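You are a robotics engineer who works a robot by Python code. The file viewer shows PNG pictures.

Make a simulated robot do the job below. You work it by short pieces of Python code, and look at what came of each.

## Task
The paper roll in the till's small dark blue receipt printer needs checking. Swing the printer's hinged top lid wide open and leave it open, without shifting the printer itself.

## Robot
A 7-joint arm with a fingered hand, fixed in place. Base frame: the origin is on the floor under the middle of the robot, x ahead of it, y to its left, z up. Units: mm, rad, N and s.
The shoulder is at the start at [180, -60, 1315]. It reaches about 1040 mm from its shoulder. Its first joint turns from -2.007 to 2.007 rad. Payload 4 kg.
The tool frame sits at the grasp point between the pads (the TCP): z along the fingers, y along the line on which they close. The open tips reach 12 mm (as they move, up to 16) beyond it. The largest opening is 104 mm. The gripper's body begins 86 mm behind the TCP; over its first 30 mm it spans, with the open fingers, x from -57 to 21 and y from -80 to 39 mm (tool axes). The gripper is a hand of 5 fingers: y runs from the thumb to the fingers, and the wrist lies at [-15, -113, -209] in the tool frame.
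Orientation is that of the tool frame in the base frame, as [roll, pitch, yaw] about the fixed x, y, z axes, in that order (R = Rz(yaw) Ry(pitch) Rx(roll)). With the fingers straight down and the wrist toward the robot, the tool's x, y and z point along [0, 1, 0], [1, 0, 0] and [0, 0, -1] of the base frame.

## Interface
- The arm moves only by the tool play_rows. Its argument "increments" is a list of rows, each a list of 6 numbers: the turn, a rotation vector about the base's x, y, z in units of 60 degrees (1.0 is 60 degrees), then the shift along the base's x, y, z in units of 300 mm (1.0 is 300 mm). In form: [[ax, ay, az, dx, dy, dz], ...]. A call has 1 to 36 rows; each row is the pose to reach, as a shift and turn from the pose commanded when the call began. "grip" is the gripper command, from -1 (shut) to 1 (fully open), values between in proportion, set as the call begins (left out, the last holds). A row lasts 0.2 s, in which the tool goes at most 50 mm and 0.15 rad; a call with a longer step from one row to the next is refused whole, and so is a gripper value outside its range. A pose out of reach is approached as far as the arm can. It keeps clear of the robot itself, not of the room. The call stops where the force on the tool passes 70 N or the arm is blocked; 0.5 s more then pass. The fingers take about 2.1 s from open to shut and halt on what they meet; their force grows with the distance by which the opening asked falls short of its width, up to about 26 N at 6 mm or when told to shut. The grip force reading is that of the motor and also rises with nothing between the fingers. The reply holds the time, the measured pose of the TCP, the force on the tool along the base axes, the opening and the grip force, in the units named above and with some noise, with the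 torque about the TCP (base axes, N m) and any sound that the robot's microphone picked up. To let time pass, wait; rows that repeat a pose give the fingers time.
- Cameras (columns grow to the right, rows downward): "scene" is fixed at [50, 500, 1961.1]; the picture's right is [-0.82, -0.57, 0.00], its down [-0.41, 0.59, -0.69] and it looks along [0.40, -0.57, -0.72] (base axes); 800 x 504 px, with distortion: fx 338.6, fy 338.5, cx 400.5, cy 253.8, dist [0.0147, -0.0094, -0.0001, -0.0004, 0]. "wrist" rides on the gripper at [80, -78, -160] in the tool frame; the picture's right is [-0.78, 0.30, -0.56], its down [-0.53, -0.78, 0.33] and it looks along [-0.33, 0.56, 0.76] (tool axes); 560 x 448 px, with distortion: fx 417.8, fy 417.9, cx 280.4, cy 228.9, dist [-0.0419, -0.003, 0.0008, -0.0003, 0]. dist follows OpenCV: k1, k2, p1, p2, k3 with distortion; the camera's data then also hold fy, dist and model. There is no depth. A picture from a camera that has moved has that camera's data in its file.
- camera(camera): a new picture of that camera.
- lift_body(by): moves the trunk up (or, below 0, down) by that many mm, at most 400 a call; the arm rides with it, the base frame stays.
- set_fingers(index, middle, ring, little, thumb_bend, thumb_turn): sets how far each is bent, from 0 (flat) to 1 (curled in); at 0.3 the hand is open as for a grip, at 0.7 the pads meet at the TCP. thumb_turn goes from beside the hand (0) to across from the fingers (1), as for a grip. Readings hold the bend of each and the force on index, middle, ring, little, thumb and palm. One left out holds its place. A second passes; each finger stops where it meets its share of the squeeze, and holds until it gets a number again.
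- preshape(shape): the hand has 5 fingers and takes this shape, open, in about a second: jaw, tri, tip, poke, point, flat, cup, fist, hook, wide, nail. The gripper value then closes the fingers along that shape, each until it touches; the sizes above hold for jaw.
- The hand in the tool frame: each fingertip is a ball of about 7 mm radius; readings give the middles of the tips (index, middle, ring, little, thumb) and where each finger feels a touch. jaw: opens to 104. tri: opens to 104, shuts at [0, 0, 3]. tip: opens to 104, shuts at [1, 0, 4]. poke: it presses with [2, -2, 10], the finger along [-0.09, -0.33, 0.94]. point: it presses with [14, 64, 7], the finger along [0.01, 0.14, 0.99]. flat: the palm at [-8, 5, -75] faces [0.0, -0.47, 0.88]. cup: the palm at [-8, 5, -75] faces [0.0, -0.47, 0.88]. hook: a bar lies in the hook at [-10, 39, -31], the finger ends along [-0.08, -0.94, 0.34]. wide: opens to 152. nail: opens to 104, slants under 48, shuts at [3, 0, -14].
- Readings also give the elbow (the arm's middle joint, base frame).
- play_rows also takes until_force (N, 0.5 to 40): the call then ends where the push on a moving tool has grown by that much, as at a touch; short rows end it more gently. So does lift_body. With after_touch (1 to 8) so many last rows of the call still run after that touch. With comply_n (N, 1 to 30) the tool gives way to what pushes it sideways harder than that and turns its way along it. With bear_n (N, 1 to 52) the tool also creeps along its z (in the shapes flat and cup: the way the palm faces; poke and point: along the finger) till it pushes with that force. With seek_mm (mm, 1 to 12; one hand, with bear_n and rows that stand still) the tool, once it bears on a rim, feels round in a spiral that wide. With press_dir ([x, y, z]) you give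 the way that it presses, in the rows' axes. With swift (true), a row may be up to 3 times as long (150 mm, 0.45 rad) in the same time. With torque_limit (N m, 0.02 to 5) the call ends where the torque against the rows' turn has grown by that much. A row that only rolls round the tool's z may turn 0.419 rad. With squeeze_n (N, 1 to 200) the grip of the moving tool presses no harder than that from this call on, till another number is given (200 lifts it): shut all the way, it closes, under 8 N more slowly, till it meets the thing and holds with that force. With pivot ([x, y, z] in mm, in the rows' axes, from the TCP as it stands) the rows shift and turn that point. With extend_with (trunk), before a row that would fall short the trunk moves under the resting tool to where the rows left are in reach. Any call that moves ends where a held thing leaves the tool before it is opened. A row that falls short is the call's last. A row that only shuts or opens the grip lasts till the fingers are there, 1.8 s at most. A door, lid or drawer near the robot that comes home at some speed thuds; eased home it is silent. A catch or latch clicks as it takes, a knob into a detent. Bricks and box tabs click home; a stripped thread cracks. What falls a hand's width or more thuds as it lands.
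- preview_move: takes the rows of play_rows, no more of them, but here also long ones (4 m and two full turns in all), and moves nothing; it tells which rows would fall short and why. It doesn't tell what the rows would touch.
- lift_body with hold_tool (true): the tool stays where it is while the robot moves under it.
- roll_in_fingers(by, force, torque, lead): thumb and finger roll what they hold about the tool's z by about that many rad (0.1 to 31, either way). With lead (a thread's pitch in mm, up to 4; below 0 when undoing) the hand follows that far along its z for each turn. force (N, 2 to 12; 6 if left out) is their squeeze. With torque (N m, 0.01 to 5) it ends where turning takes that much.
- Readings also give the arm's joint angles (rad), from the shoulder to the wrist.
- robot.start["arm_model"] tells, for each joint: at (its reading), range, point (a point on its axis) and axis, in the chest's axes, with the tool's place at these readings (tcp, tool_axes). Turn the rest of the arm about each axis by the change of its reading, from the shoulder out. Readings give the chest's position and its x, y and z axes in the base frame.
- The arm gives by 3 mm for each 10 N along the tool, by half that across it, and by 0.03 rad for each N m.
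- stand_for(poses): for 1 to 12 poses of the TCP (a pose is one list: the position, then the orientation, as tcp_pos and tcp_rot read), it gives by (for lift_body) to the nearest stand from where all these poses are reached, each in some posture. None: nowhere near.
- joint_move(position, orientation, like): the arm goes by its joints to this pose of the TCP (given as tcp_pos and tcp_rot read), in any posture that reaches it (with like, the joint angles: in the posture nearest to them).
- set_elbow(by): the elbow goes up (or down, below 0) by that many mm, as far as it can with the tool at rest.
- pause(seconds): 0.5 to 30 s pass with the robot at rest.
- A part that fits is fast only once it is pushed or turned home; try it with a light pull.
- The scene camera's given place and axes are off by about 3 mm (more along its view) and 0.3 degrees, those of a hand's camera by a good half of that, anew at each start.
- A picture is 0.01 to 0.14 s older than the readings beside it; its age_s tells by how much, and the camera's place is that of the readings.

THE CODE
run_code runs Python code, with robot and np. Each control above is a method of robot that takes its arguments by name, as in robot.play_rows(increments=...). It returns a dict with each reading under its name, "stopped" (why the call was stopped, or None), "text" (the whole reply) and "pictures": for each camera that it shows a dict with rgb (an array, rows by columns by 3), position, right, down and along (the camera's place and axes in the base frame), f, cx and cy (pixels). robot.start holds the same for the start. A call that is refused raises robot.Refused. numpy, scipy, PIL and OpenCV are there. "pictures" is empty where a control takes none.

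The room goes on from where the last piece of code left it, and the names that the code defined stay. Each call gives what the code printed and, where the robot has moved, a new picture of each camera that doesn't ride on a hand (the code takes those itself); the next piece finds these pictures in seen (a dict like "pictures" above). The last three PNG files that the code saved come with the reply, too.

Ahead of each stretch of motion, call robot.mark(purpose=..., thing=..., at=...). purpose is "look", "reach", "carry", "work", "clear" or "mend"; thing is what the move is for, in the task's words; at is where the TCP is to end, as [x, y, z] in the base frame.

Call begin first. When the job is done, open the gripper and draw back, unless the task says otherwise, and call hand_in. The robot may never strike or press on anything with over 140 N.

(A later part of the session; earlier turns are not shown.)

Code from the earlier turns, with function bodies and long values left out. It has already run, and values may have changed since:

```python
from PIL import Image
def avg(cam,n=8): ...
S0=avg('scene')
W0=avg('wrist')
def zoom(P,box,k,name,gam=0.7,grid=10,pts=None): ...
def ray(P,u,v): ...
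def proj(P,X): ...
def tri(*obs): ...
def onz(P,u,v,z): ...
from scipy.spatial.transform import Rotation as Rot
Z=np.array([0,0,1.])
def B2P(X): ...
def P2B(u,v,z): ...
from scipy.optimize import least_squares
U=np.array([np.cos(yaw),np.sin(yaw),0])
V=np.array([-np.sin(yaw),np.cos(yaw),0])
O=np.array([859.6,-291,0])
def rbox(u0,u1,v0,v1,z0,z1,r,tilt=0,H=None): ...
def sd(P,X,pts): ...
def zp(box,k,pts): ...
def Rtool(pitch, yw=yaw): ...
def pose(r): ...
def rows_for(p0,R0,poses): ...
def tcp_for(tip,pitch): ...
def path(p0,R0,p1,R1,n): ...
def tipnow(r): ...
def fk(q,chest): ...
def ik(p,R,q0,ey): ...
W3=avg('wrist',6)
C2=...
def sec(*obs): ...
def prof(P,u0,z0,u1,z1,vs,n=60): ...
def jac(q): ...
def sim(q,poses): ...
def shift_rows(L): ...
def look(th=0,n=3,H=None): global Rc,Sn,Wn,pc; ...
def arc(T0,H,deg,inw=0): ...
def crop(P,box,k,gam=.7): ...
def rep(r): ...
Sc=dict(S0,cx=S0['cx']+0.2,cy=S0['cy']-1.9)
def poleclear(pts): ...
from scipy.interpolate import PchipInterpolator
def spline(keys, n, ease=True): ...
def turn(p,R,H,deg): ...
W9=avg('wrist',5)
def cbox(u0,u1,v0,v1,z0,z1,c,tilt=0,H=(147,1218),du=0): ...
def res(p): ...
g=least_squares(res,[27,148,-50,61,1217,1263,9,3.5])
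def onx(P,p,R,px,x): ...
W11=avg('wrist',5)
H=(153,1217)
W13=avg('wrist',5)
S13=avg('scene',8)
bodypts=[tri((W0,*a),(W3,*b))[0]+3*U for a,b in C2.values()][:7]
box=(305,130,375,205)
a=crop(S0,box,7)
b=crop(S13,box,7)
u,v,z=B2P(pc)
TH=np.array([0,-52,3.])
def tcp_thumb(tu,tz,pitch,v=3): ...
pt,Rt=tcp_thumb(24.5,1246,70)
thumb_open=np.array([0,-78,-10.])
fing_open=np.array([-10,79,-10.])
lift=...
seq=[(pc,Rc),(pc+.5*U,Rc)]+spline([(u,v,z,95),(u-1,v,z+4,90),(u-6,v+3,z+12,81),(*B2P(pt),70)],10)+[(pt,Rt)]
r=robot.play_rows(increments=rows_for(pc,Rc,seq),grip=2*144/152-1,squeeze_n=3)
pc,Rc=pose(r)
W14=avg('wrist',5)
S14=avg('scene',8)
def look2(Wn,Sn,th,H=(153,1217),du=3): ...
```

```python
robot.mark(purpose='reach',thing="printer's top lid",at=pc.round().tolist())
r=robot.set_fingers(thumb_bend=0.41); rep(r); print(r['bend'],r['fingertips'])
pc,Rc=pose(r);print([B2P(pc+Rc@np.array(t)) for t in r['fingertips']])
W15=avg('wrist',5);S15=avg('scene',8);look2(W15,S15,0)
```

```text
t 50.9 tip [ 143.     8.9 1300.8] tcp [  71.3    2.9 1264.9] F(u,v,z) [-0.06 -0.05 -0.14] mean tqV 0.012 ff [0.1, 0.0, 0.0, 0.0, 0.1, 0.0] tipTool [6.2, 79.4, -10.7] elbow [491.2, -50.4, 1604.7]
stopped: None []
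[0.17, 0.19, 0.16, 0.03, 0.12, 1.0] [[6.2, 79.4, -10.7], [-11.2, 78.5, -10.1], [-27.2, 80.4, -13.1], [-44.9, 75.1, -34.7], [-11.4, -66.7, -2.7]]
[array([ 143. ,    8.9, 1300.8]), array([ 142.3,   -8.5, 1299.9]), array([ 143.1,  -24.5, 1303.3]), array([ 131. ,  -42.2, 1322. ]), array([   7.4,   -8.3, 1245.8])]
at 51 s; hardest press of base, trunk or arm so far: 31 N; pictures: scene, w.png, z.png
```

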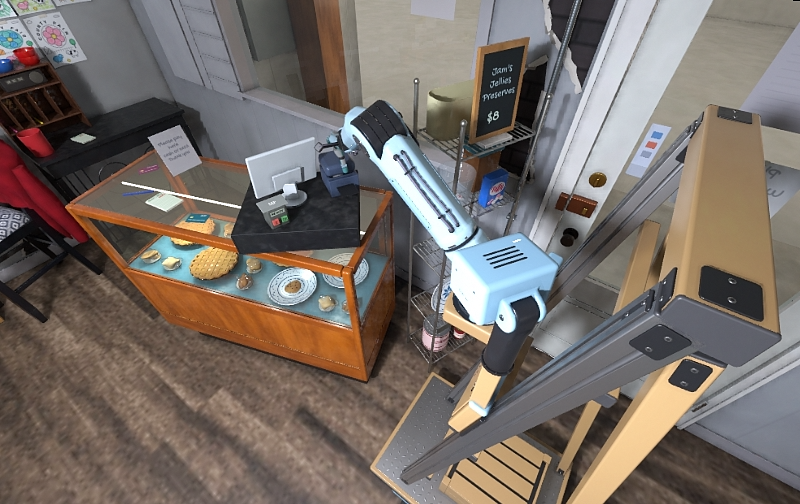

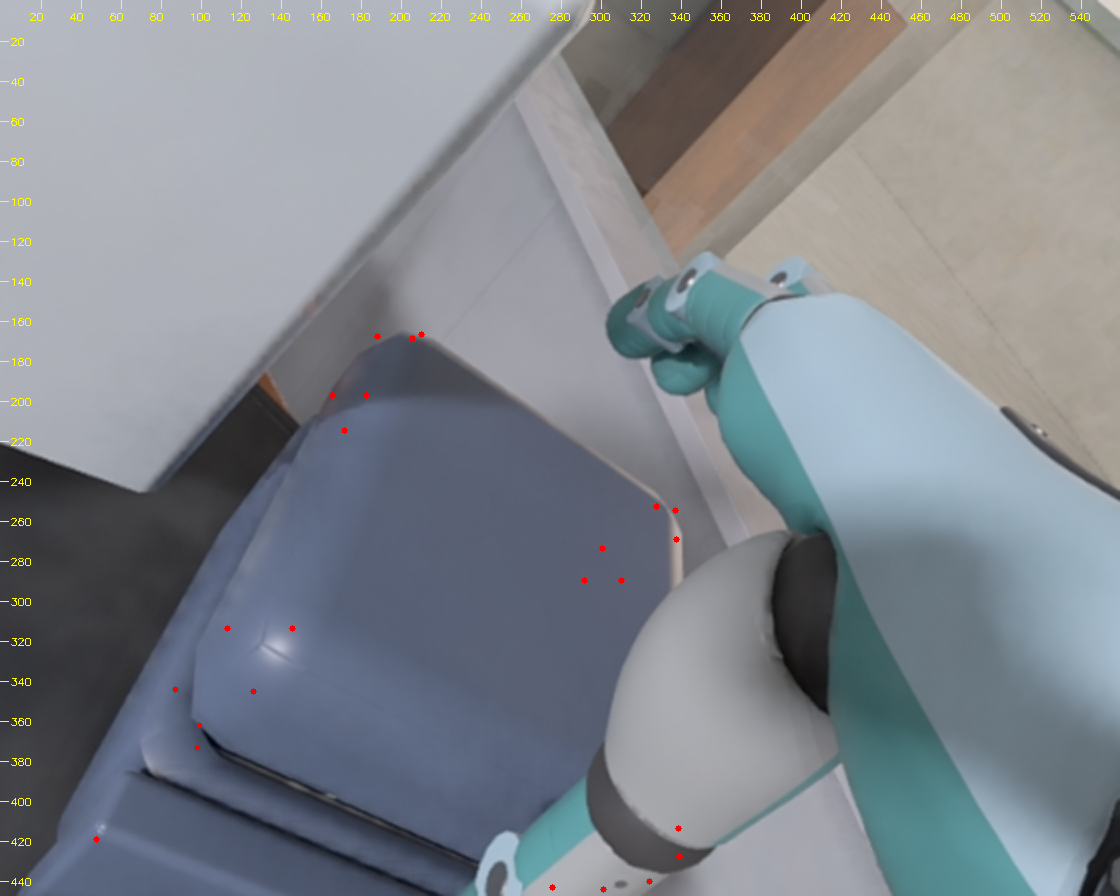

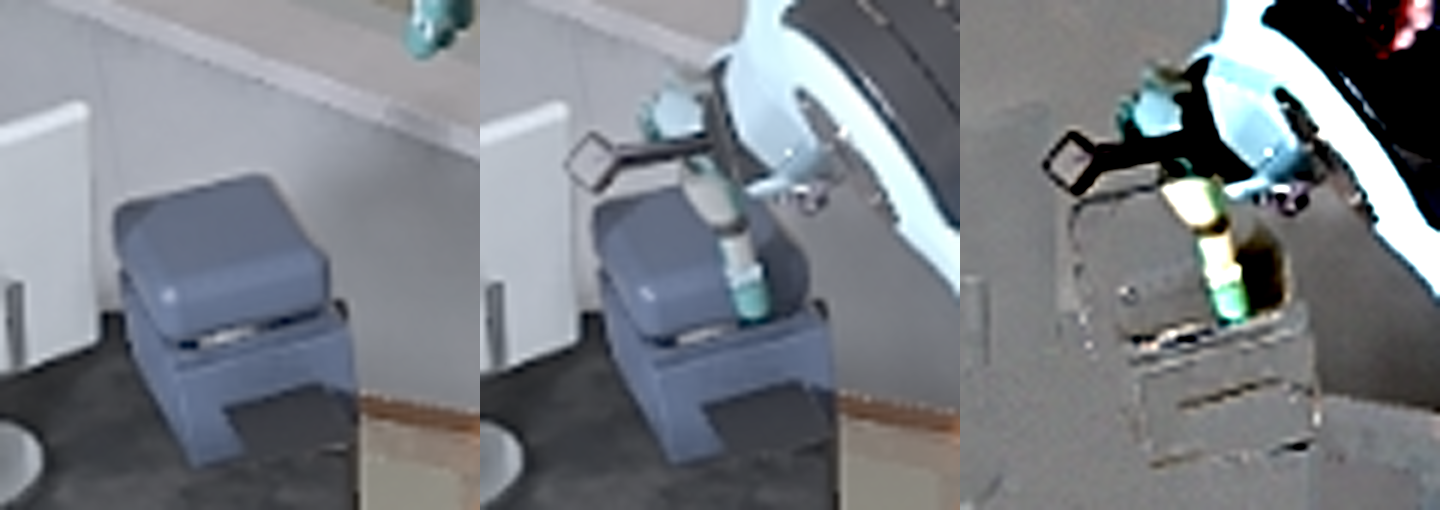

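```python
r=robot.pause(seconds=1.5); rep(r); print(r['bend'],r['fingertips'][4])
pc,Rc=pose(r);print(B2P(pc+Rc@np.array(r['fingertips'][4])))
W15=avg('wrist',5);S15=avg('scene',8);look2(W15,S15,0)
```

```text
t 52.4 tip [ 143.1    9.2 1300.6] tcp [  71.4    3.2 1264.7] F(u,v,z) [-0.11 -0.01  0.05] mean tqV -0.002 ff [0.1, 0.0, 0.1, 0.1, 0.0, 0.1] tipTool [6.2, 79.4, -10.7] elbow [491.2, -50.4, 1604.7]
stopped: None []
[0.17, 0.19, 0.16, 0.03, 0.12, 1.0] [-11.6, -66.3, -3.6]
[   7.5   -8.2 1246.5]
at 52 s; hardest press of base, trunk or arm so far: 31 N; pictures: scene, w.png, z.png
```

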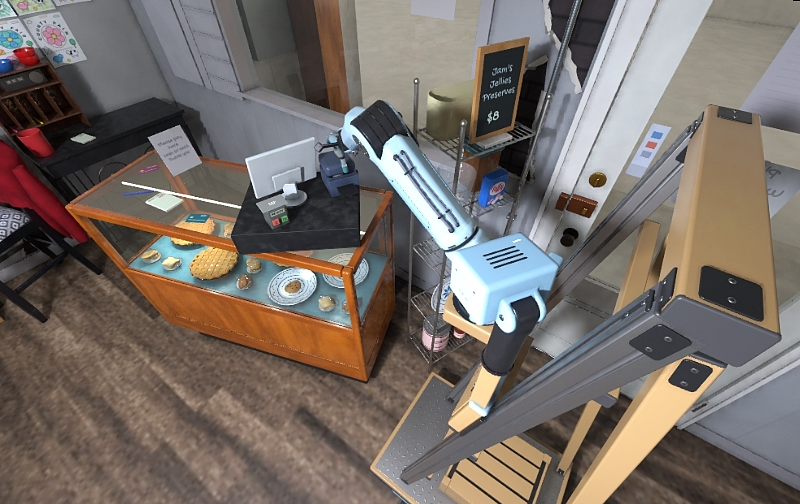

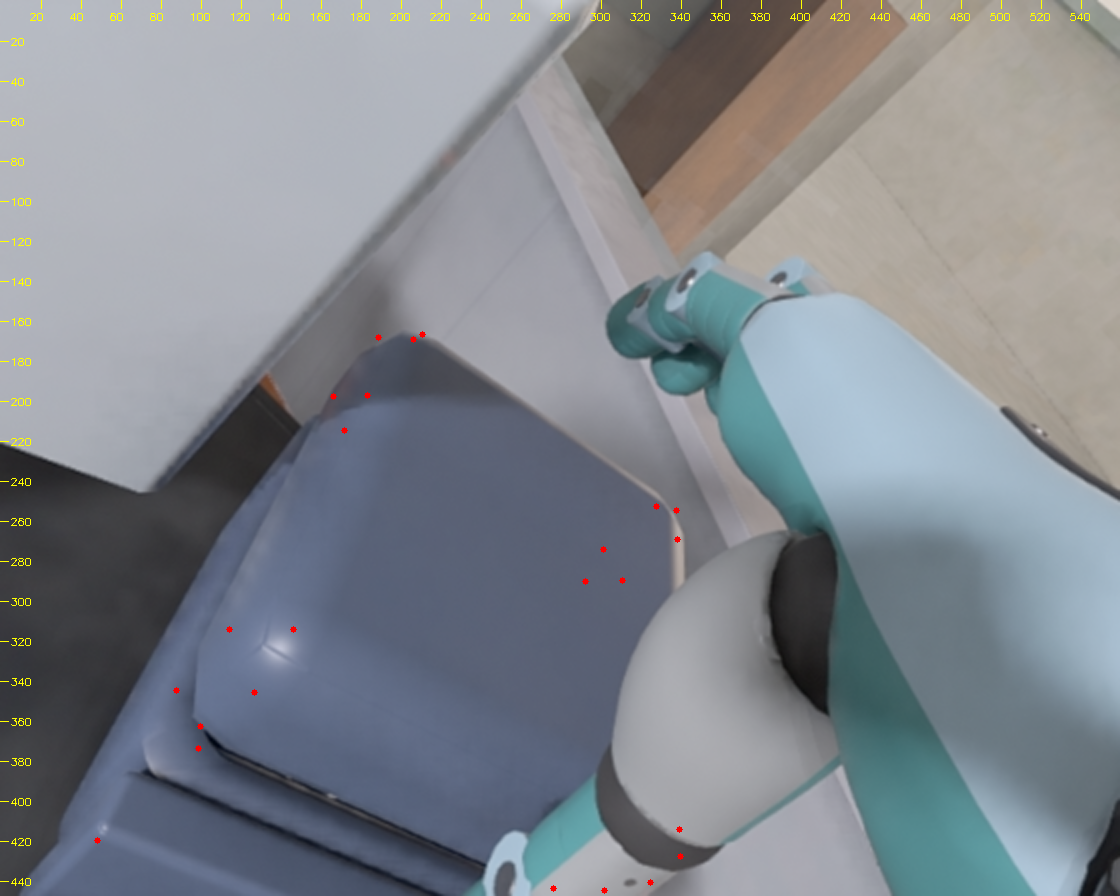

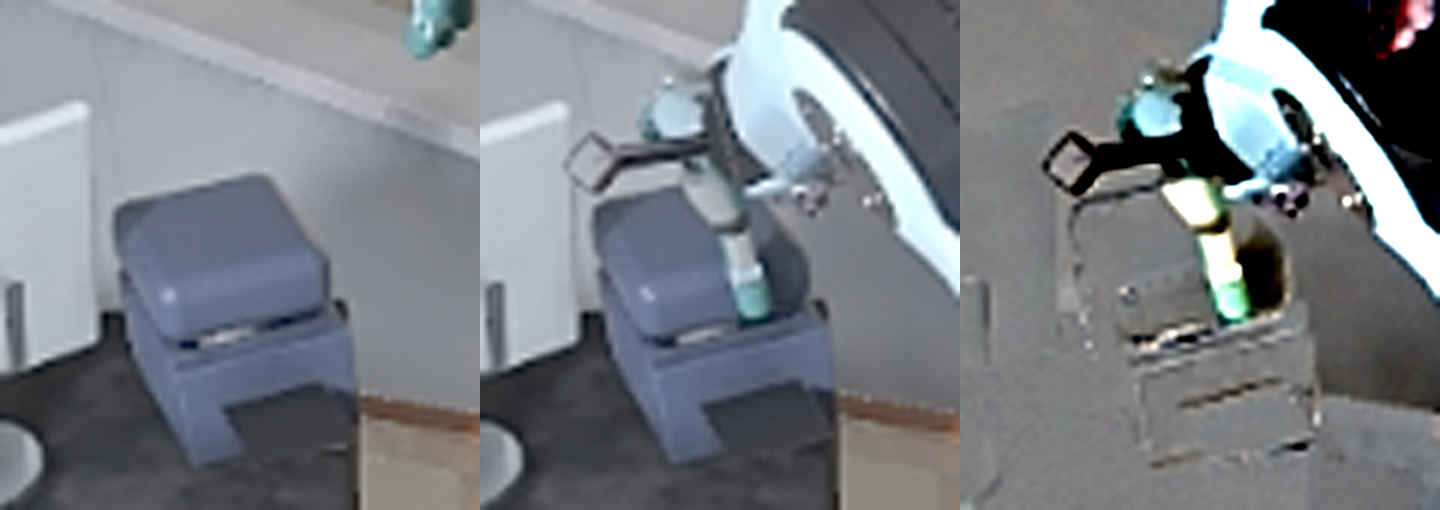

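```python
L=[(1,0,1.5),(2.5,0,3),(4,0,4),(5,0,4)]+[(5+.5*i,0,4) for i in range(1,17)]
robot.mark(purpose='reach',thing="printer's top lid",at=(pc+10*U+4*Z).round().tolist())
r=robot.play_rows(increments=shift_rows(L),grip=2*102/152-1,squeeze_n=200,until_force=2.3); rep(r)
pc,Rc=pose(r);print(r['bend'],r['fingertips'],[B2P(pc+Rc@np.array(t)) for t in r['fingertips']])
W16=avg('wrist',5);S16=avg('scene',8);look2(W16,S16,0)
```

```text
t 56.7 tip [ 136.9    7.3 1284.7] tcp [  80.8    2.1 1268.5] F(u,v,z) [-2.26  0.29 -1.3 ]  tqV 0.014 ff [0.0, 0.0, 0.1, 0.0, 2.7, 0.1] tipTool [5.3, 58.3, 2.9] elbow [487.1, -72.2, 1609.6]
touch [None, None, None, None, array([  31.9,    2.3, 1247.7])]
stopped: stopped in row 19: the force on the tool changed by as much as was asked; the commanded pose now lies on the row's line, as far along as the tool got []
[0.32, 0.31, 0.3, 0.31, 0.35, 0.97] [[5.3, 58.3, 2.9], [-10.9, 58.2, 3.7], [-27.1, 58.5, 0.5], [-43.1, 56.7, -18.5], [0.4, -58.5, 0.8]] [array([ 136.9,    7.3, 1284.7]), array([ 137. ,   -8.9, 1283.8]), array([ 136.2,  -25.1, 1286.9]), array([ 128.4,  -41.2, 1304.2]), array([  25.7,    2.6, 1248.8])]
at 57 s; hardest press of base, trunk or arm so far: 31 N; pictures: scene, w.png, z.png
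```

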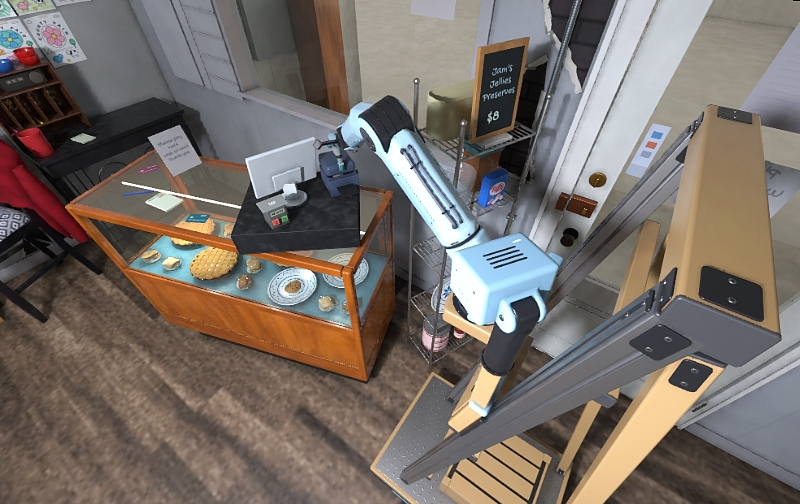

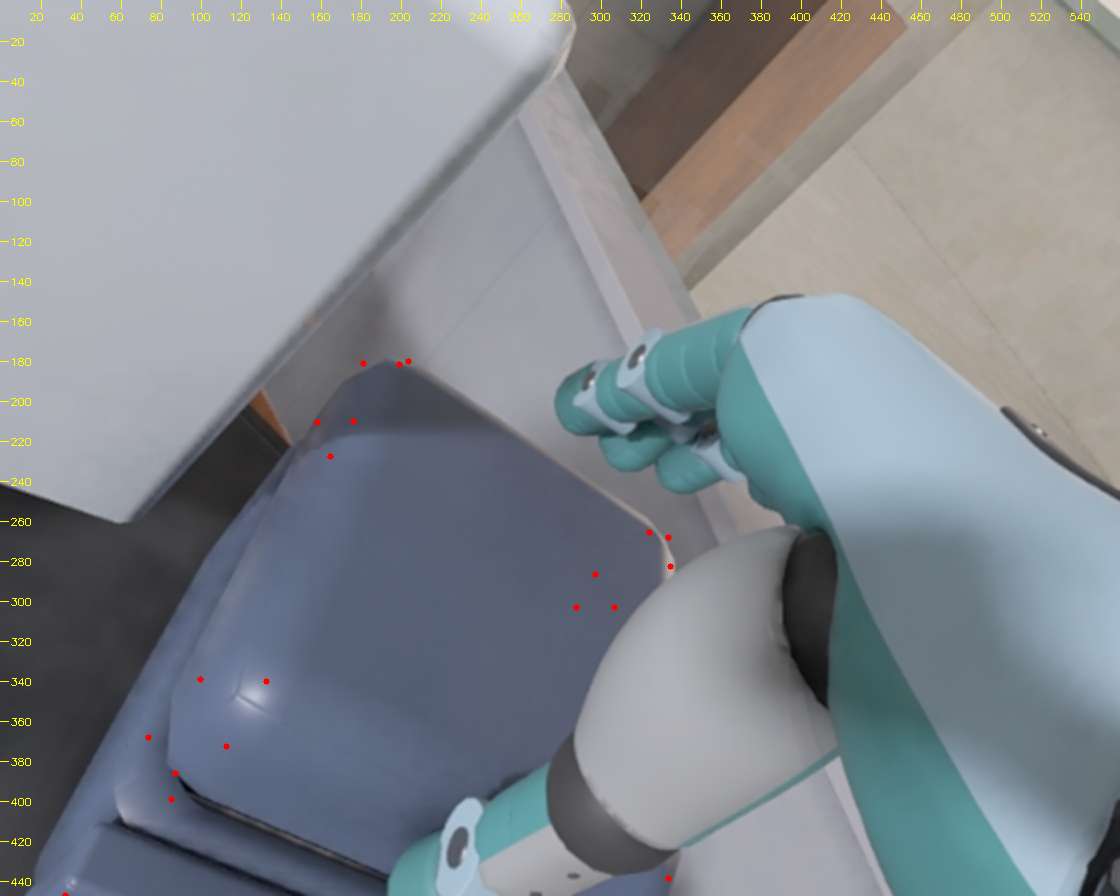

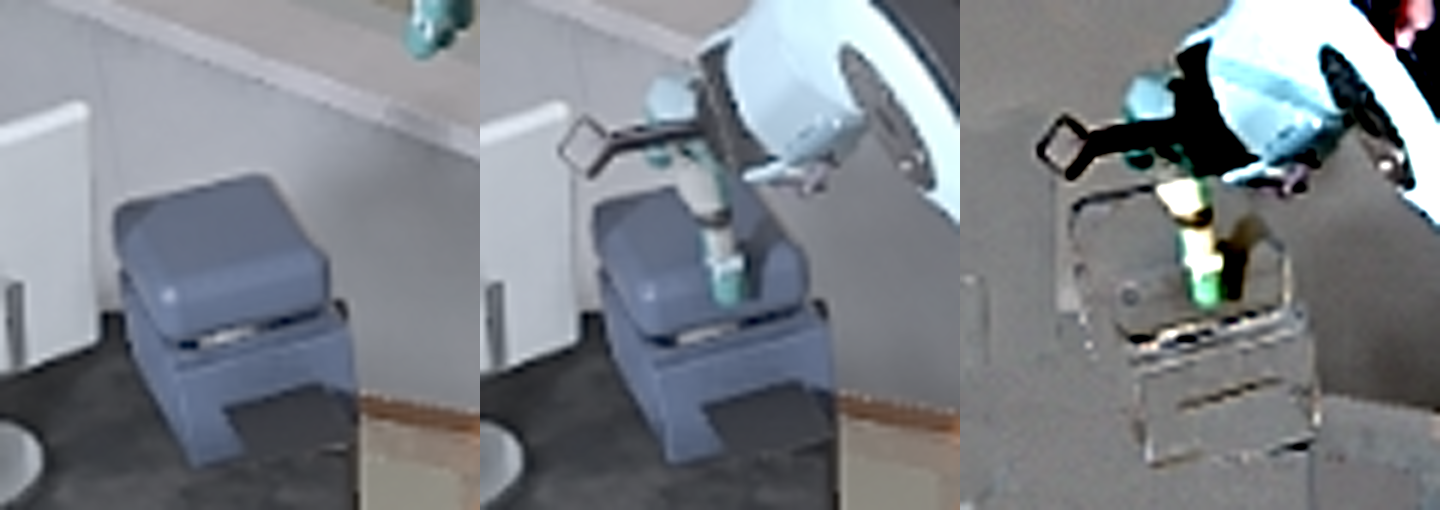

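```python
L=[(.2*z_,0,z_) for z_ in (1,2.5,4.3,6,7.3,8,8,8)]
robot.mark(purpose='work',thing="printer's top lid",at=(pc+1.6*U+8*Z).round().tolist())
r=robot.play_rows(increments=shift_rows(L),bear_n=3,press_dir=U.round(4).tolist()); rep(r); print(r['text'])
pc,Rc=pose(r);print(B2P(pc+Rc@np.array(r['fingertips'][4])))
W17=avg('wrist',5);S17=avg('scene',8);look2(W17,S17,3.5)
```

```text
t 58.5 tip [ 137.3    8.8 1293.5] tcp [  81.2    3.7 1277.3] F(u,v,z) [-2.49  0.07 -0.84] mean tqV 0.022 ff [0.0, 0.1, 0.1, 0.1, 2.9, 0.0] tipTool [5.3, 58.3, 2.9] elbow [478.3, -87.3, 1619.6]
touch [None, None, None, None, array([  34.4,    4.3, 1256.9])]
stopped: None []
time: 58.5
tcp_pos: [931.4, -329.2, 1277.3]
tcp_rot: [2.811, -0.005, 1.036]
contact_force: [-2.6, 1.3, -0.7]
mean force: [-2.11, 1.33, -0.84]
torque: [0.01, 0.02, 0.01]
grip_width: 96.9
grip_force: 0.1
shape: wide
bend: [0.32, 0.31, 0.3, 0.31, 0.37, 0.97]
finger forces: [0.0, 0.1, 0.1, 0.1, 2.9, 0.0]
fingertips: [[5.3, 58.3, 2.9], [-10.9, 58.2, 3.7], [-27.1, 58.5, 0.5], [-43.1, 56.7, -18.5], [0.3, -56.0, 1.9]]
touch: [-, -, -, -, [0.5, -50.9, 4.1]]
joint angles: [0.04, 0.698, -0.417, 1.534, 1.824, 0.014, -1.51]
elbow: [478.3, -87.3, 1619.6]
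joints allow a turn about the tool's z of: [1.92, -2.094]
trunk travel left (down, up): [-851.0, 59.0]
chest position: [182.3, -1.5, 1315.0]
chest axes: [[1.0, 0.0, -0.0015], [0.0, 1.0, 0.0013], [0.0015, -0.0013, 1.0]]
hardest press of base, trunk or arm so far: 31 N
stops so far: 1
[  28.9    4.1 1257.3]
at 59 s; hardest press of base, trunk or arm so far: 31 N; pictures: scene, w.png, z.png
```

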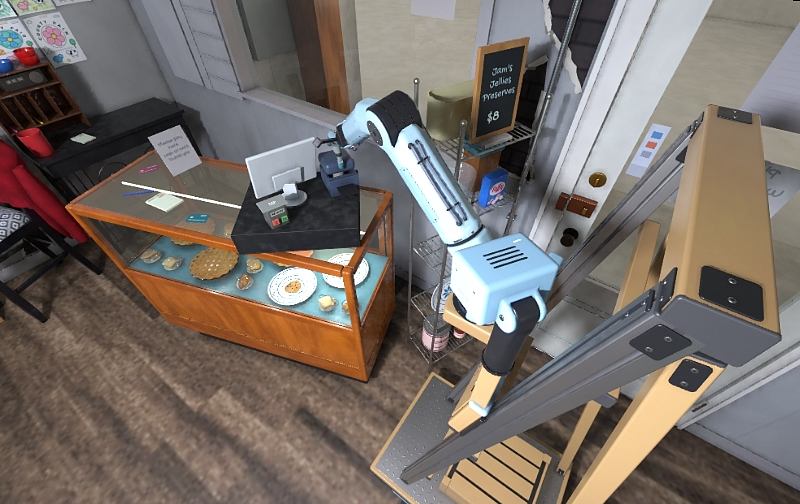

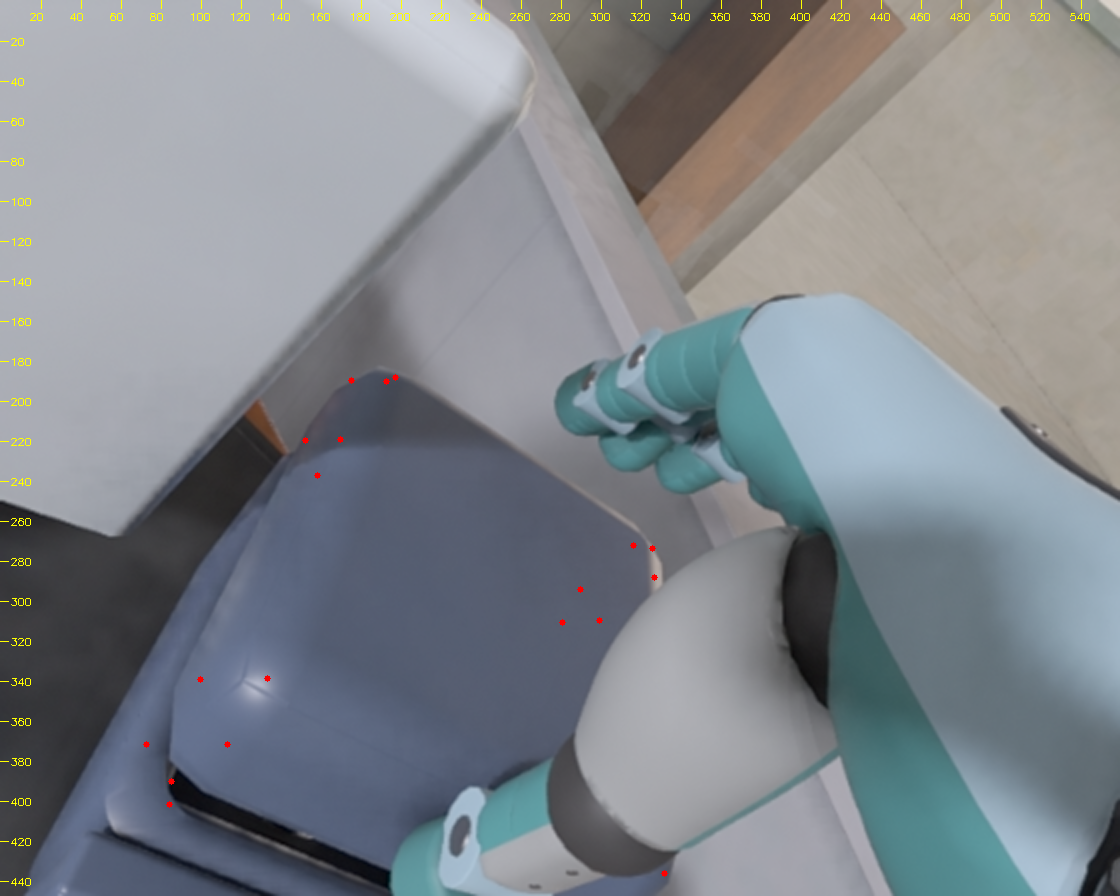

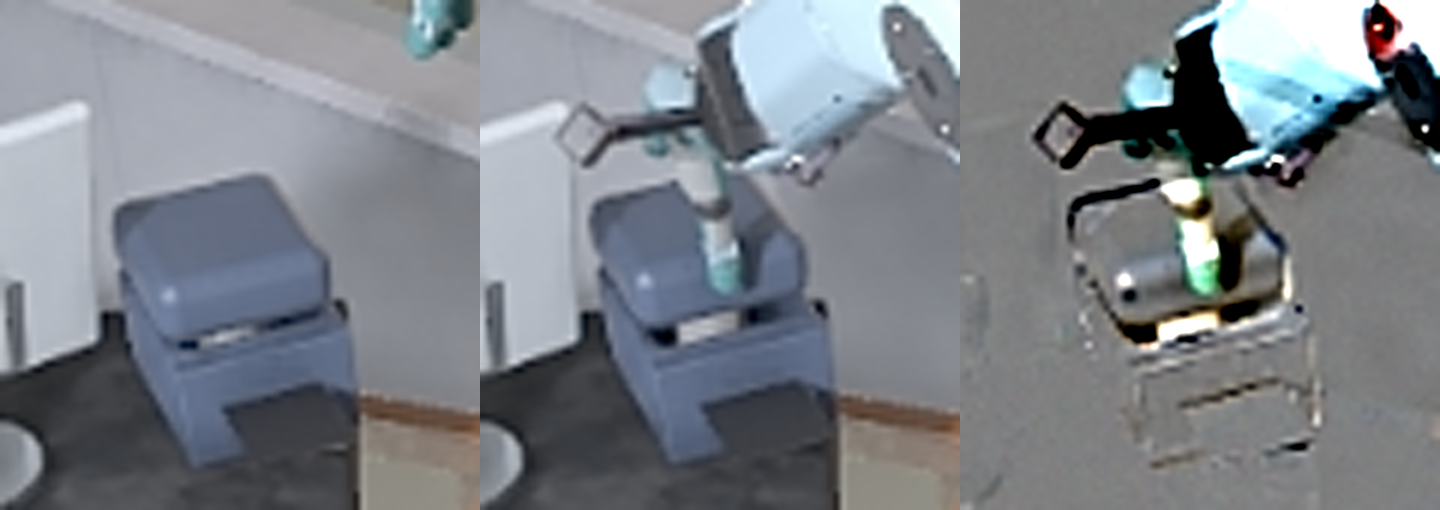

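```python
def thumbnow(r): p,R=pose(r); return B2P(p+R@np.array(r['fingertips'][4]))
def rot2(d,deg): a=np.radians(deg); return np.array([d[0]*np.cos(a)+d[1]*np.sin(a),-d[0]*np.sin(a)+d[1]*np.cos(a)])
def ease(n,k=3):
    w=np.minimum(np.minimum(np.arange(1,n+1),np.arange(n,0,-1)),k).astype(float);return np.cumsum(w)/w.sum()
def drag(r,H,th0,th1,dp,n):
    # thumb ball rolls on the lid's front face while the lid goes th0 -> th1 and the hand's pitch changes by dp
    p,R=pose(r);tt=np.array(r['fingertips'][4]);T=p+R@tt;t=B2P(T);d0=rot2(np.array([t[0]-H[0],t[2]-H[1]]),-th0);out=[]
    for s in ease(n):
        th=th0+(th1-th0)*s;d=rot2(d0+[0,-7*np.radians((th-th0)-dp*s)],th)-rot2(d0,th0)
        Q=Rot.from_rotvec(V*np.radians(dp*s)).as_matrix()@R
        out.append((T+d[0]*U+d[1]*Z-Q@tt,Q))
    return out
H=(152,1215)
seq=drag(r,H,3.8,28,0,17);seq+=[seq[-1]]*2
print('pole',min(poleclear(p) for _,p in sim(r['joint angles'],seq)),'end thumb',B2P(seq[-1][0]+seq[-1][1]@np.array(r['fingertips'][4])))
a=np.radians(14)
robot.mark(purpose='work',thing="printer's top lid",at=seq[-1][0].round().tolist())
r=robot.play_rows(increments=rows_for(pc,Rc,seq),bear_n=2.7,press_dir=(U*np.cos(a)-Z*np.sin(a)).round(4).tolist()); rep(r); print(thumbnow(r),r['fingertips'][4],r['joint angles'])
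pc,Rc=pose(r)
W18=avg('wrist',5);S18=avg('scene',8);look2(W18,S18,28,H=H)
for px in ((335,48),(297,140),(185,410)): print('wall foot',onz(W0,*px,0),B2P(onz(W0,*px,0)))
```

```text
pole 195 end thumb [  55.7    4.1 1301.5]
t 62.5 tip [ 158.2    7.8 1339. ] tcp [ 102.1    2.6 1322.8] F(u,v,z) [-0.62 -0.07  0.76] mean tqV 0.061 ff [0.0, 0.0, 0.0, 0.0, 0.6, 0.0] tipTool [5.3, 58.3, 2.9] elbow [450.7, -166.0, 1627.8]
touch [None, None, None, None, array([  53.2,    3.6, 1296.3])]
stopped: None []
[  50.8    4.4 1303.7] [1.6, -54.7, 1.4] [0.393, 0.658, 0.113, 1.408, 1.983, -0.251, -1.916]
wall foot [3355.4 -832.     0. ] [2423.6  804.8    0. ]
wall foot [2353.1 -835.1    0. ] [1562.5  291.9    0. ]
wall foot [ 818.3 -835.9    0. ] [ 241.8 -490.     0. ]
at 63 s; hardest press of base, trunk or arm so far: 31 N; pictures: scene, w.png, z.png
```

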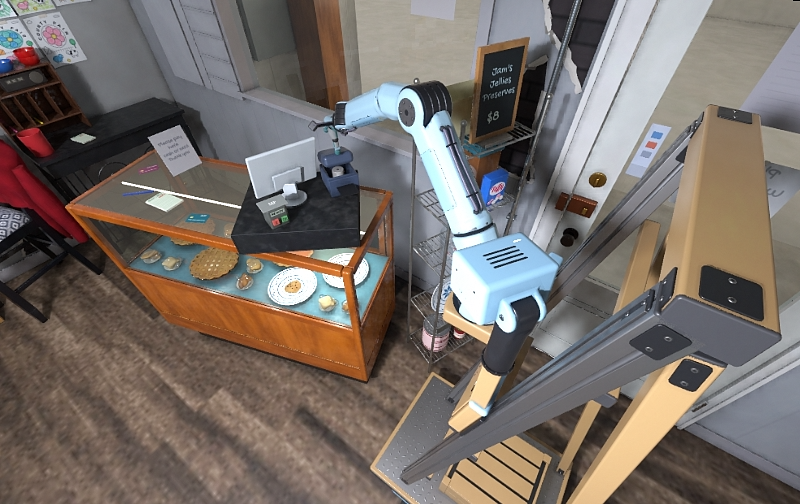

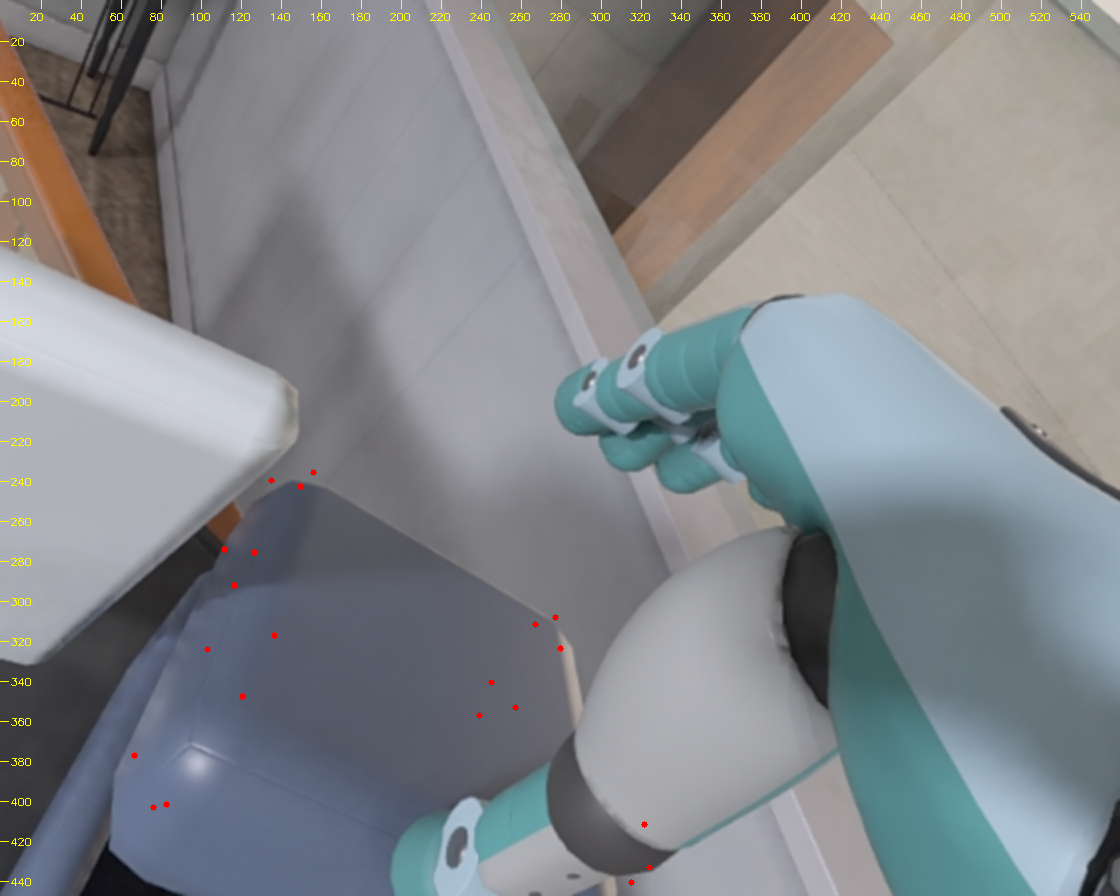

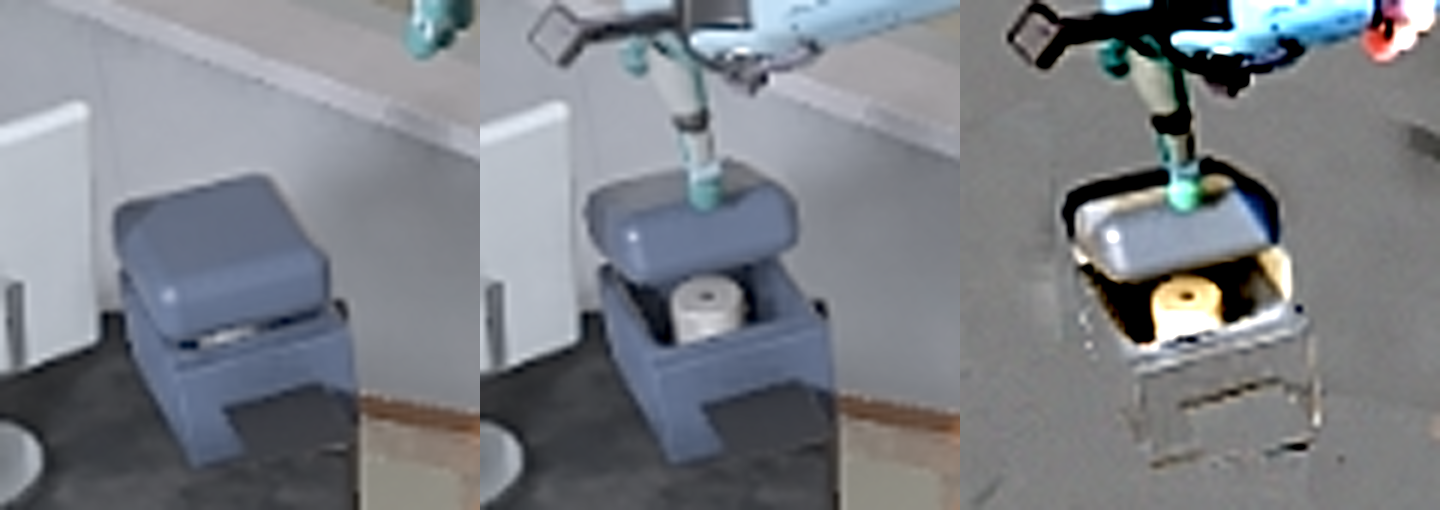

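```python
zoom(W14,(80,150,240,380),4,'z.png'); zoom(W18,(30,220,190,448),4,'w.png')
Xc,e=tri((W9,61,366),(W14,133,321),(W16,118,344),(W11,115.5,331.5));print('front mark',B2P(Xc),e)
Xb,e=tri((W9,163,186.5),(W14,203,164.5),(W16,193,179),(W11,229,116));print('back mark',B2P(Xb),e)
def onv(P,px,v):
    o,d=ray(P,*px);return B2P(o+d*(v-(o-O)@V)/(d@V))
# silhouette fit of angle and hinge, with the closed picture as the reference for the model's bias
W14p=[(203,164.5),(220,168),(331,249),(341,263),(342,290),(180,178),(100,325),(98,356),(112,374),(200,420)]
W18p=[(145,240),(164,243),(277,311),(286,325),(290,352),(127,250),(57,390),(56,420),(75,441)]
S18p=zp((300,120),6,[(588-480,215),(600-480,187),(660-480,170),(740-480,160),(780-480,183),(797-480,210),(792-480,246),(720-480,265),(640-480,283),(610-480,265)])
S14p=zp((300,120),6,[(113,215),(120,200),(180,187),(255,174),(290,205),(329,257),(327,308),(260,323),(180,341),(135,285)])
b14=sd(W14,cbox(*g.x[:7],du=5),W14p);bS=sd(Sc,cbox(*g.x[:7]),S14p);print(b14.round(1),bS.round(1))
def res(p):
    X=cbox(*g.x[:7],tilt=np.radians(p[0]),H=(p[1]-5,p[2]),du=5)
    return np.r_[(sd(W18,X,W18p)-b14[:9])*.5,(sd(Sc,X,S18p)-bS.mean())*2]
h=least_squares(res,[20,150,1215]);print(h.x.round(1),h.fun.round(1))
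X=cbox(*g.x[:7],tilt=np.radians(h.x[0]),H=(h.x[1]-5,h.x[2]),du=5)
zoom(S18,(305,130,375,205),12,'y.png',pts=proj(Sc,X))
```

```text
front mark [  39.4   56.7 1252.8] [0.6, 0.4, 0.4, 0.2]
back mark [ 151.7   58.2 1253.5] [0.4, 0.7, 1.6, 1.1]
[ 2.7  2.9  0.   2.6  3.2  2.8  0.7 -0.2  0.1  5.6] [ 0.2  0.9  0.9  0.3  0.1  0.6  0.8 -0.4 -0.6 -0.3]
[  20.   159.1 1224.1] [-0.7 -0.6  0.5  0.8 -0.3 -0.5 -1.1 -1.1  0.4 -1.1 -0.6  0.7  0.1 -0.6
  0.8  0.4 -0.3  0.3  1.1]
at 63 s; hardest press of base, trunk or arm so far: 31 N; pictures: z.png, w.png, y.png
```

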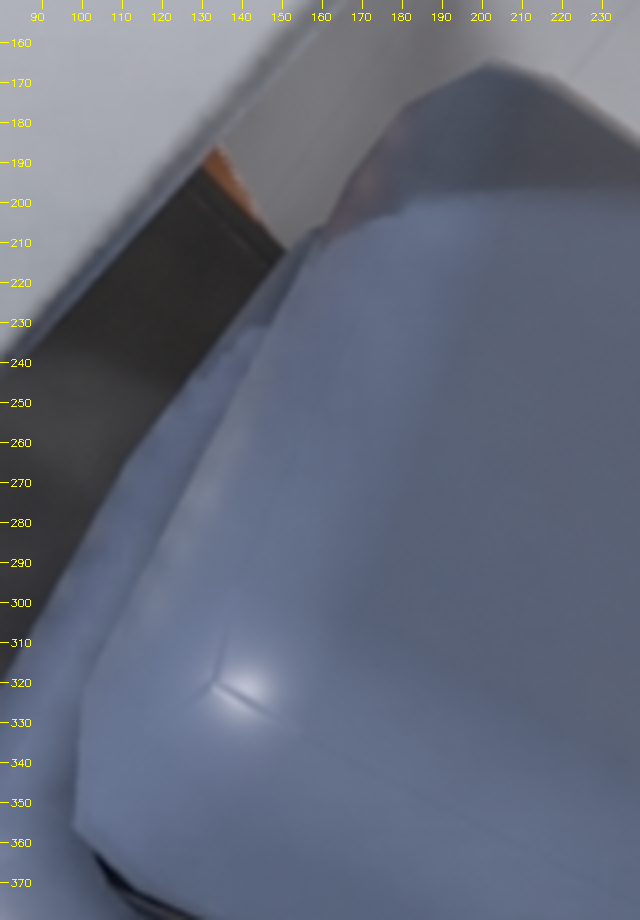

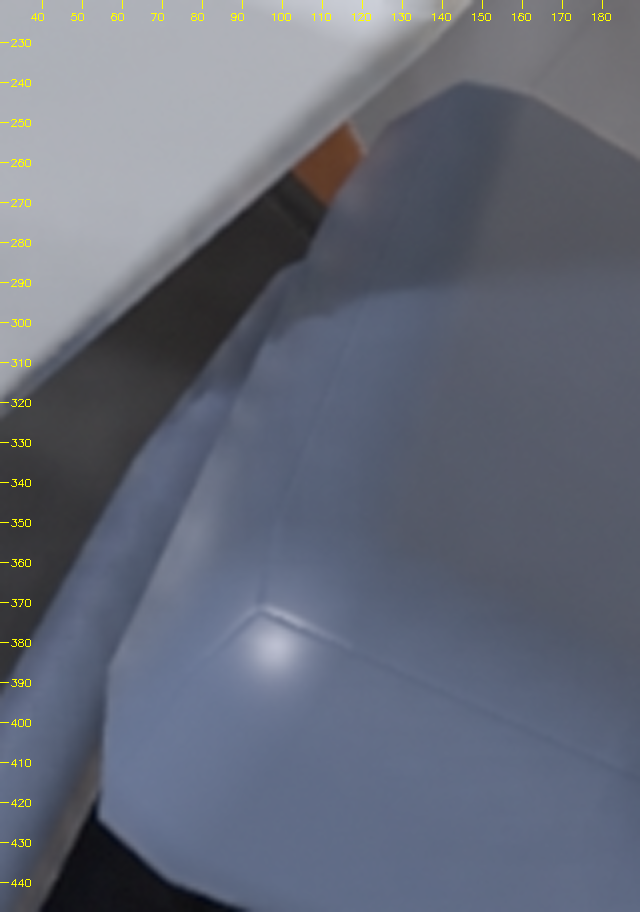

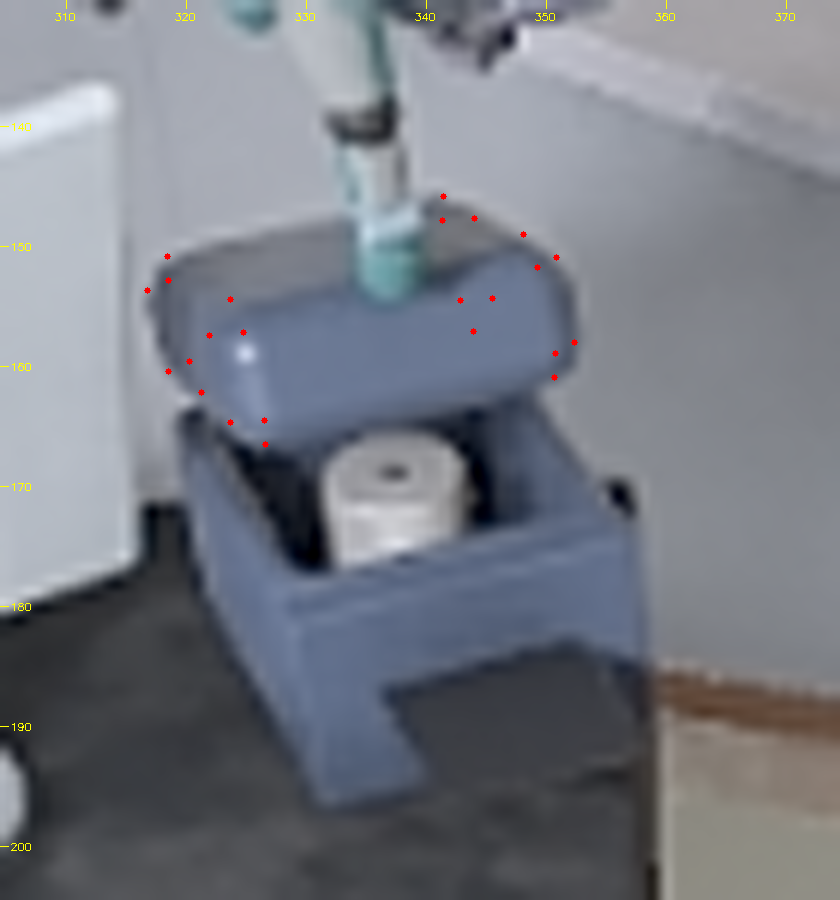

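```python
print('roll top',onv(dict(S18,cx=Sc['cx'],cy=Sc['cy']),(337.3,168.7),5))
TH=np.array([0.5,-57,1.5]);H=np.array([157,1216.])
t0=thumbnow(r)
def thumbpath(keys,n,v=4):
    K=np.array(keys,float);d=np.r_[0,np.cumsum(np.linalg.norm(np.diff(K,axis=0)*[1,1,2],axis=1))];F=PchipInterpolator(d/d[-1],K)
    return [tcp_thumb(*k,v=v) for k in F(ease(n))]
s0=B2P(pc+Rc@TH)
down=thumbpath([(s0[0],s0[2],71),(40,1306,68),(27,1285,59),(20,1258,50),(23,1243,46),(32,1240,45)],14)
def edge(th): return H+rot2((-125,0),th)
off=np.array([37.5,1241])-edge(19)
push=[tcp_thumb(*(edge(a)+off),45,v=4) for a in range(19,121,10)]
for (q,pts),(p,R) in zip(sim(r['joint angles'],down+push),down+push):
    print('thumb',B2P(p+R@TH),'fing',B2P(p+R@np.array([-10,58,3.7])),'cam',B2P(p+R@np.array([80,-78,-160])),q.round(2),pts[3].round(),poleclear(pts))
print(robot.preview_move(increments=rows_for(pc,Rc,down+push))['text'])
```

```text
roll top [  87.6    5.  1210.5]
thumb [  46.2    4.  1304.2] fing [ 155.2   -6.5 1341. ] cam [ -28.1   83.5 1449.1] [ 0.38  0.66  0.08  1.41  1.96 -0.23 -1.88] [ 451. -161. 1627.] 207
thumb [  41.6    4.  1305.8] fing [ 149.6   -6.5 1345.5] cam [ -36.6   83.5 1448.7] [ 0.29  0.64 -0.04  1.45  1.87 -0.17 -1.74] [ 451. -141. 1632.] 224
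thumb [  36.7    4.  1304.6] fing [ 142.9   -6.5 1348.8] cam [ -47.4   83.5 1444. ] [-0.04  0.67 -0.54  1.51  1.88  0.05 -1.54] [ 471.  -68. 1625.] 236
thumb [  32.7    4.  1299.1] fing [ 136.9   -6.5 1347.9] cam [ -57.5   83.5 1434.6] [-0.27  0.81 -0.94  1.56  2.06  0.26 -1.49] [ 498.   -2. 1592.] 236
thumb [  29.4    4.  1291.5] fing [ 131.3   -6.5 1344.9] cam [ -66.7   83.5 1422.9] [-0.35  0.87 -1.06  1.61  2.27  0.35 -1.61] [ 508.   25. 1573.] 237
thumb [  26.8    4.  1284.4] fing [ 126.2   -6.5 1342.1] cam [ -74.9   83.5 1411.6] [-0.4   0.93 -1.15  1.66  2.41  0.42 -1.67] [ 517.   46. 1554.] 238
thumb [  24.3    4.  1277.8] fing [ 121.3   -6.5 1339.7] cam [ -82.6   83.5 1400.7] [-0.44  0.99 -1.22  1.7   2.53  0.48 -1.71] [ 523.   63. 1536.] 240
thumb [  22.     4.  1270.9] fing [ 116.4   -6.5 1336.7] cam [ -89.8   83.5 1389.3] [-0.47  1.05 -1.27  1.74  2.64  0.53 -1.74] [ 529.   78. 1517.] 241
thumb [  20.5    4.  1263.9] fing [ 112.2   -6.5 1333.3] cam [ -96.    83.5 1377.7] [-0.5   1.1  -1.3   1.77  2.73  0.58 -1.77] [ 535.   90. 1498.] 243
thumb [  20.     4.  1256.7] fing [ 109.    -6.5 1329.5] cam [-100.6   83.5 1366.1] [-0.51  1.15 -1.33  1.79  2.81  0.62 -1.79] [ 540.  100. 1480.] 244
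thumb [  21.1    4.  1248.3] fing [ 107.3   -6.5 1324.5] cam [-103.6   83.5 1353. ] [-0.52  1.2  -1.35  1.81  2.9   0.65 -1.8 ] [ 545.  107. 1459.] 245
thumb [  23.5    4.  1242.5] fing [ 107.5   -6.5 1321. ] cam [-104.1   83.5 1343.7] [-0.53  1.24 -1.36  1.81  2.95  0.67 -1.81] [ 549.  111. 1445.] 245
thumb [  28.6    4.  1240.5] fing [ 111.8   -6.5 1320. ] cam [-100.1   83.5 1340.3] [-0.52  1.26 -1.36  1.8   2.97  0.67 -1.82] [ 552.  109. 1438.] 244
thumb [  32.    4. 1240.] fing [ 114.9   -6.5 1319.8] cam [ -97.    83.5 1339.3] [-0.51  1.26 -1.36  1.79  2.98  0.67 -1.82] [ 553.  108. 1436.] 244
thumb [  37.5    4.  1241. ] fing [ 120.4   -6.5 1320.8] cam [ -91.5   83.5 1340.3] [-0.5   1.26 -1.36  1.77  2.98  0.66 -1.81] [ 555.  104. 1436.] 242
thumb [  46.4    4.  1260.9] fing [ 129.2   -6.5 1340.7] cam [ -82.7   83.5 1360.3] [-0.49  1.22 -1.36  1.74  2.93  0.63 -1.8 ] [ 553.   95. 1451.] 240
thumb [  58.5    4.  1279. ] fing [ 141.4   -6.5 1358.7] cam [ -70.5   83.5 1378.3] [-0.46  1.19 -1.35  1.69  2.88  0.6  -1.79] [ 553.   84. 1464.] 238
thumb [  73.7    4.  1294.6] fing [ 156.6   -6.5 1374.4] cam [ -55.4   83.5 1394. ] [-0.43  1.17 -1.34  1.62  2.84  0.56 -1.78] [ 554.   70. 1474.] 237
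thumb [  91.3    4.  1307.4] fing [ 174.2   -6.5 1387.2] cam [ -37.7   83.5 1406.8] [-0.39  1.15 -1.32  1.55  2.8   0.52 -1.76] [ 556.   54. 1480.] 236
thumb [ 110.9    4.  1317. ] fing [ 193.8   -6.5 1396.8] cam [ -18.2   83.5 1416.4] [-0.34  1.14 -1.29  1.46  2.76  0.48 -1.74] [ 560.   36. 1484.] 237
thumb [ 131.8    4.  1323. ] fing [ 214.7   -6.5 1402.8] cam [   2.8   83.5 1422.4] [-0.29  1.13 -1.26  1.37  2.72  0.43 -1.72] [ 564.   15. 1484.] 239
thumb [ 153.5    4.  1325.3] fing [ 236.4   -6.5 1405. ] cam [  24.5   83.5 1424.6] [-0.23  1.14 -1.22  1.27  2.68  0.38 -1.69] [ 569.   -7. 1480.] 244
thumb [ 175.2    4.  1323.8] fing [ 258.1   -6.5 1403.5] cam [  46.2   83.5 1423.1] [-0.16  1.15 -1.17  1.17  2.64  0.33 -1.67] [ 574.  -30. 1474.] 250
thumb [ 196.4    4.  1318.5] fing [ 279.3   -6.5 1398.3] cam [  67.3   83.5 1417.8] [-0.1   1.17 -1.12  1.05  2.6   0.28 -1.64] [ 579.  -54. 1464.] 255
thumb [ 216.3    4.  1309.6] fing [ 299.2   -6.5 1389.4] cam [  87.2   83.5 1409. ] [-0.03  1.2  -1.07  0.94  2.56  0.23 -1.62] [ 583.  -80. 1451.] 258
every row is in reach
fingertips at the last pose, as now bent (base frame): [[1122.0, -435.0, 1390.0], [1114.0, -450.0, 1389.0], [1104.0, -463.0, 1392.0], [1083.0, -468.0, 1405.0], [1050.0, -398.0, 1311.0]]
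at 63 s; hardest press of base, trunk or arm so far: 31 N; pictures: scene
```

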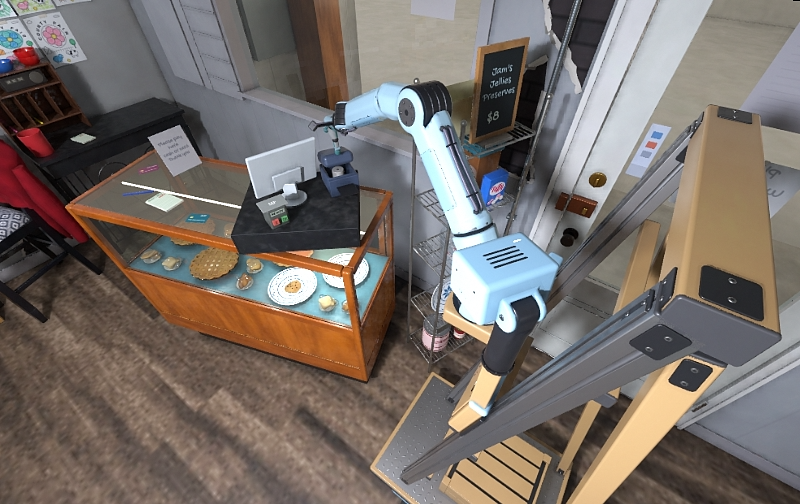

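```python
def thumbpath(keys,n):
    K=np.array(keys,float);d=np.r_[0,np.cumsum(np.linalg.norm(np.diff(K,axis=0)*[1,1,2,1],axis=1))];F=PchipInterpolator(d/d[-1],K)
    return [tcp_thumb(*k[:3],v=k[3]) for k in F(ease(n))]
down=thumbpath([(s0[0],s0[2],71,s0[1]),(40,1306,69,3),(27,1285,61,0),(20,1258,52,-3),(23,1242,48.5,-5),(32,1238,48,-5)],15)
robot.mark(purpose='reach',thing="printer's top lid",at=down[-1][0].round().tolist())
r=robot.play_rows(increments=rows_for(pc,Rc,down+[down[-1]])); rep(r); print(thumbnow(r),r['fingertips'][4],r['joint angles'])
pc,Rc=pose(r)
W19=avg('wrist',5);S19=avg('scene',8);look2(W19,S19,19,H=H,du=5)
```

```text
t 66.2 tip [ 119.     0.1 1312.5] tcp [  73.6   -5.3 1275.8] F(u,v,z) [ 0.07  0.27 -0.3 ]  tqV 0.012 ff [0.0, 0.1, 0.0, 0.0, 0.1, 0.1] tipTool [5.3, 58.3, 2.9] elbow [443.9, -202.1, 1621.7]
stopped: None []
[  31.8   -6.  1235.5] [-0.7, -58.1, 2.1] [0.525, 0.691, 0.3, 1.789, 0.391, -0.777, -0.435]
at 66 s; hardest press of base, trunk or arm so far: 31 N; pictures: scene, w.png, z.png
```

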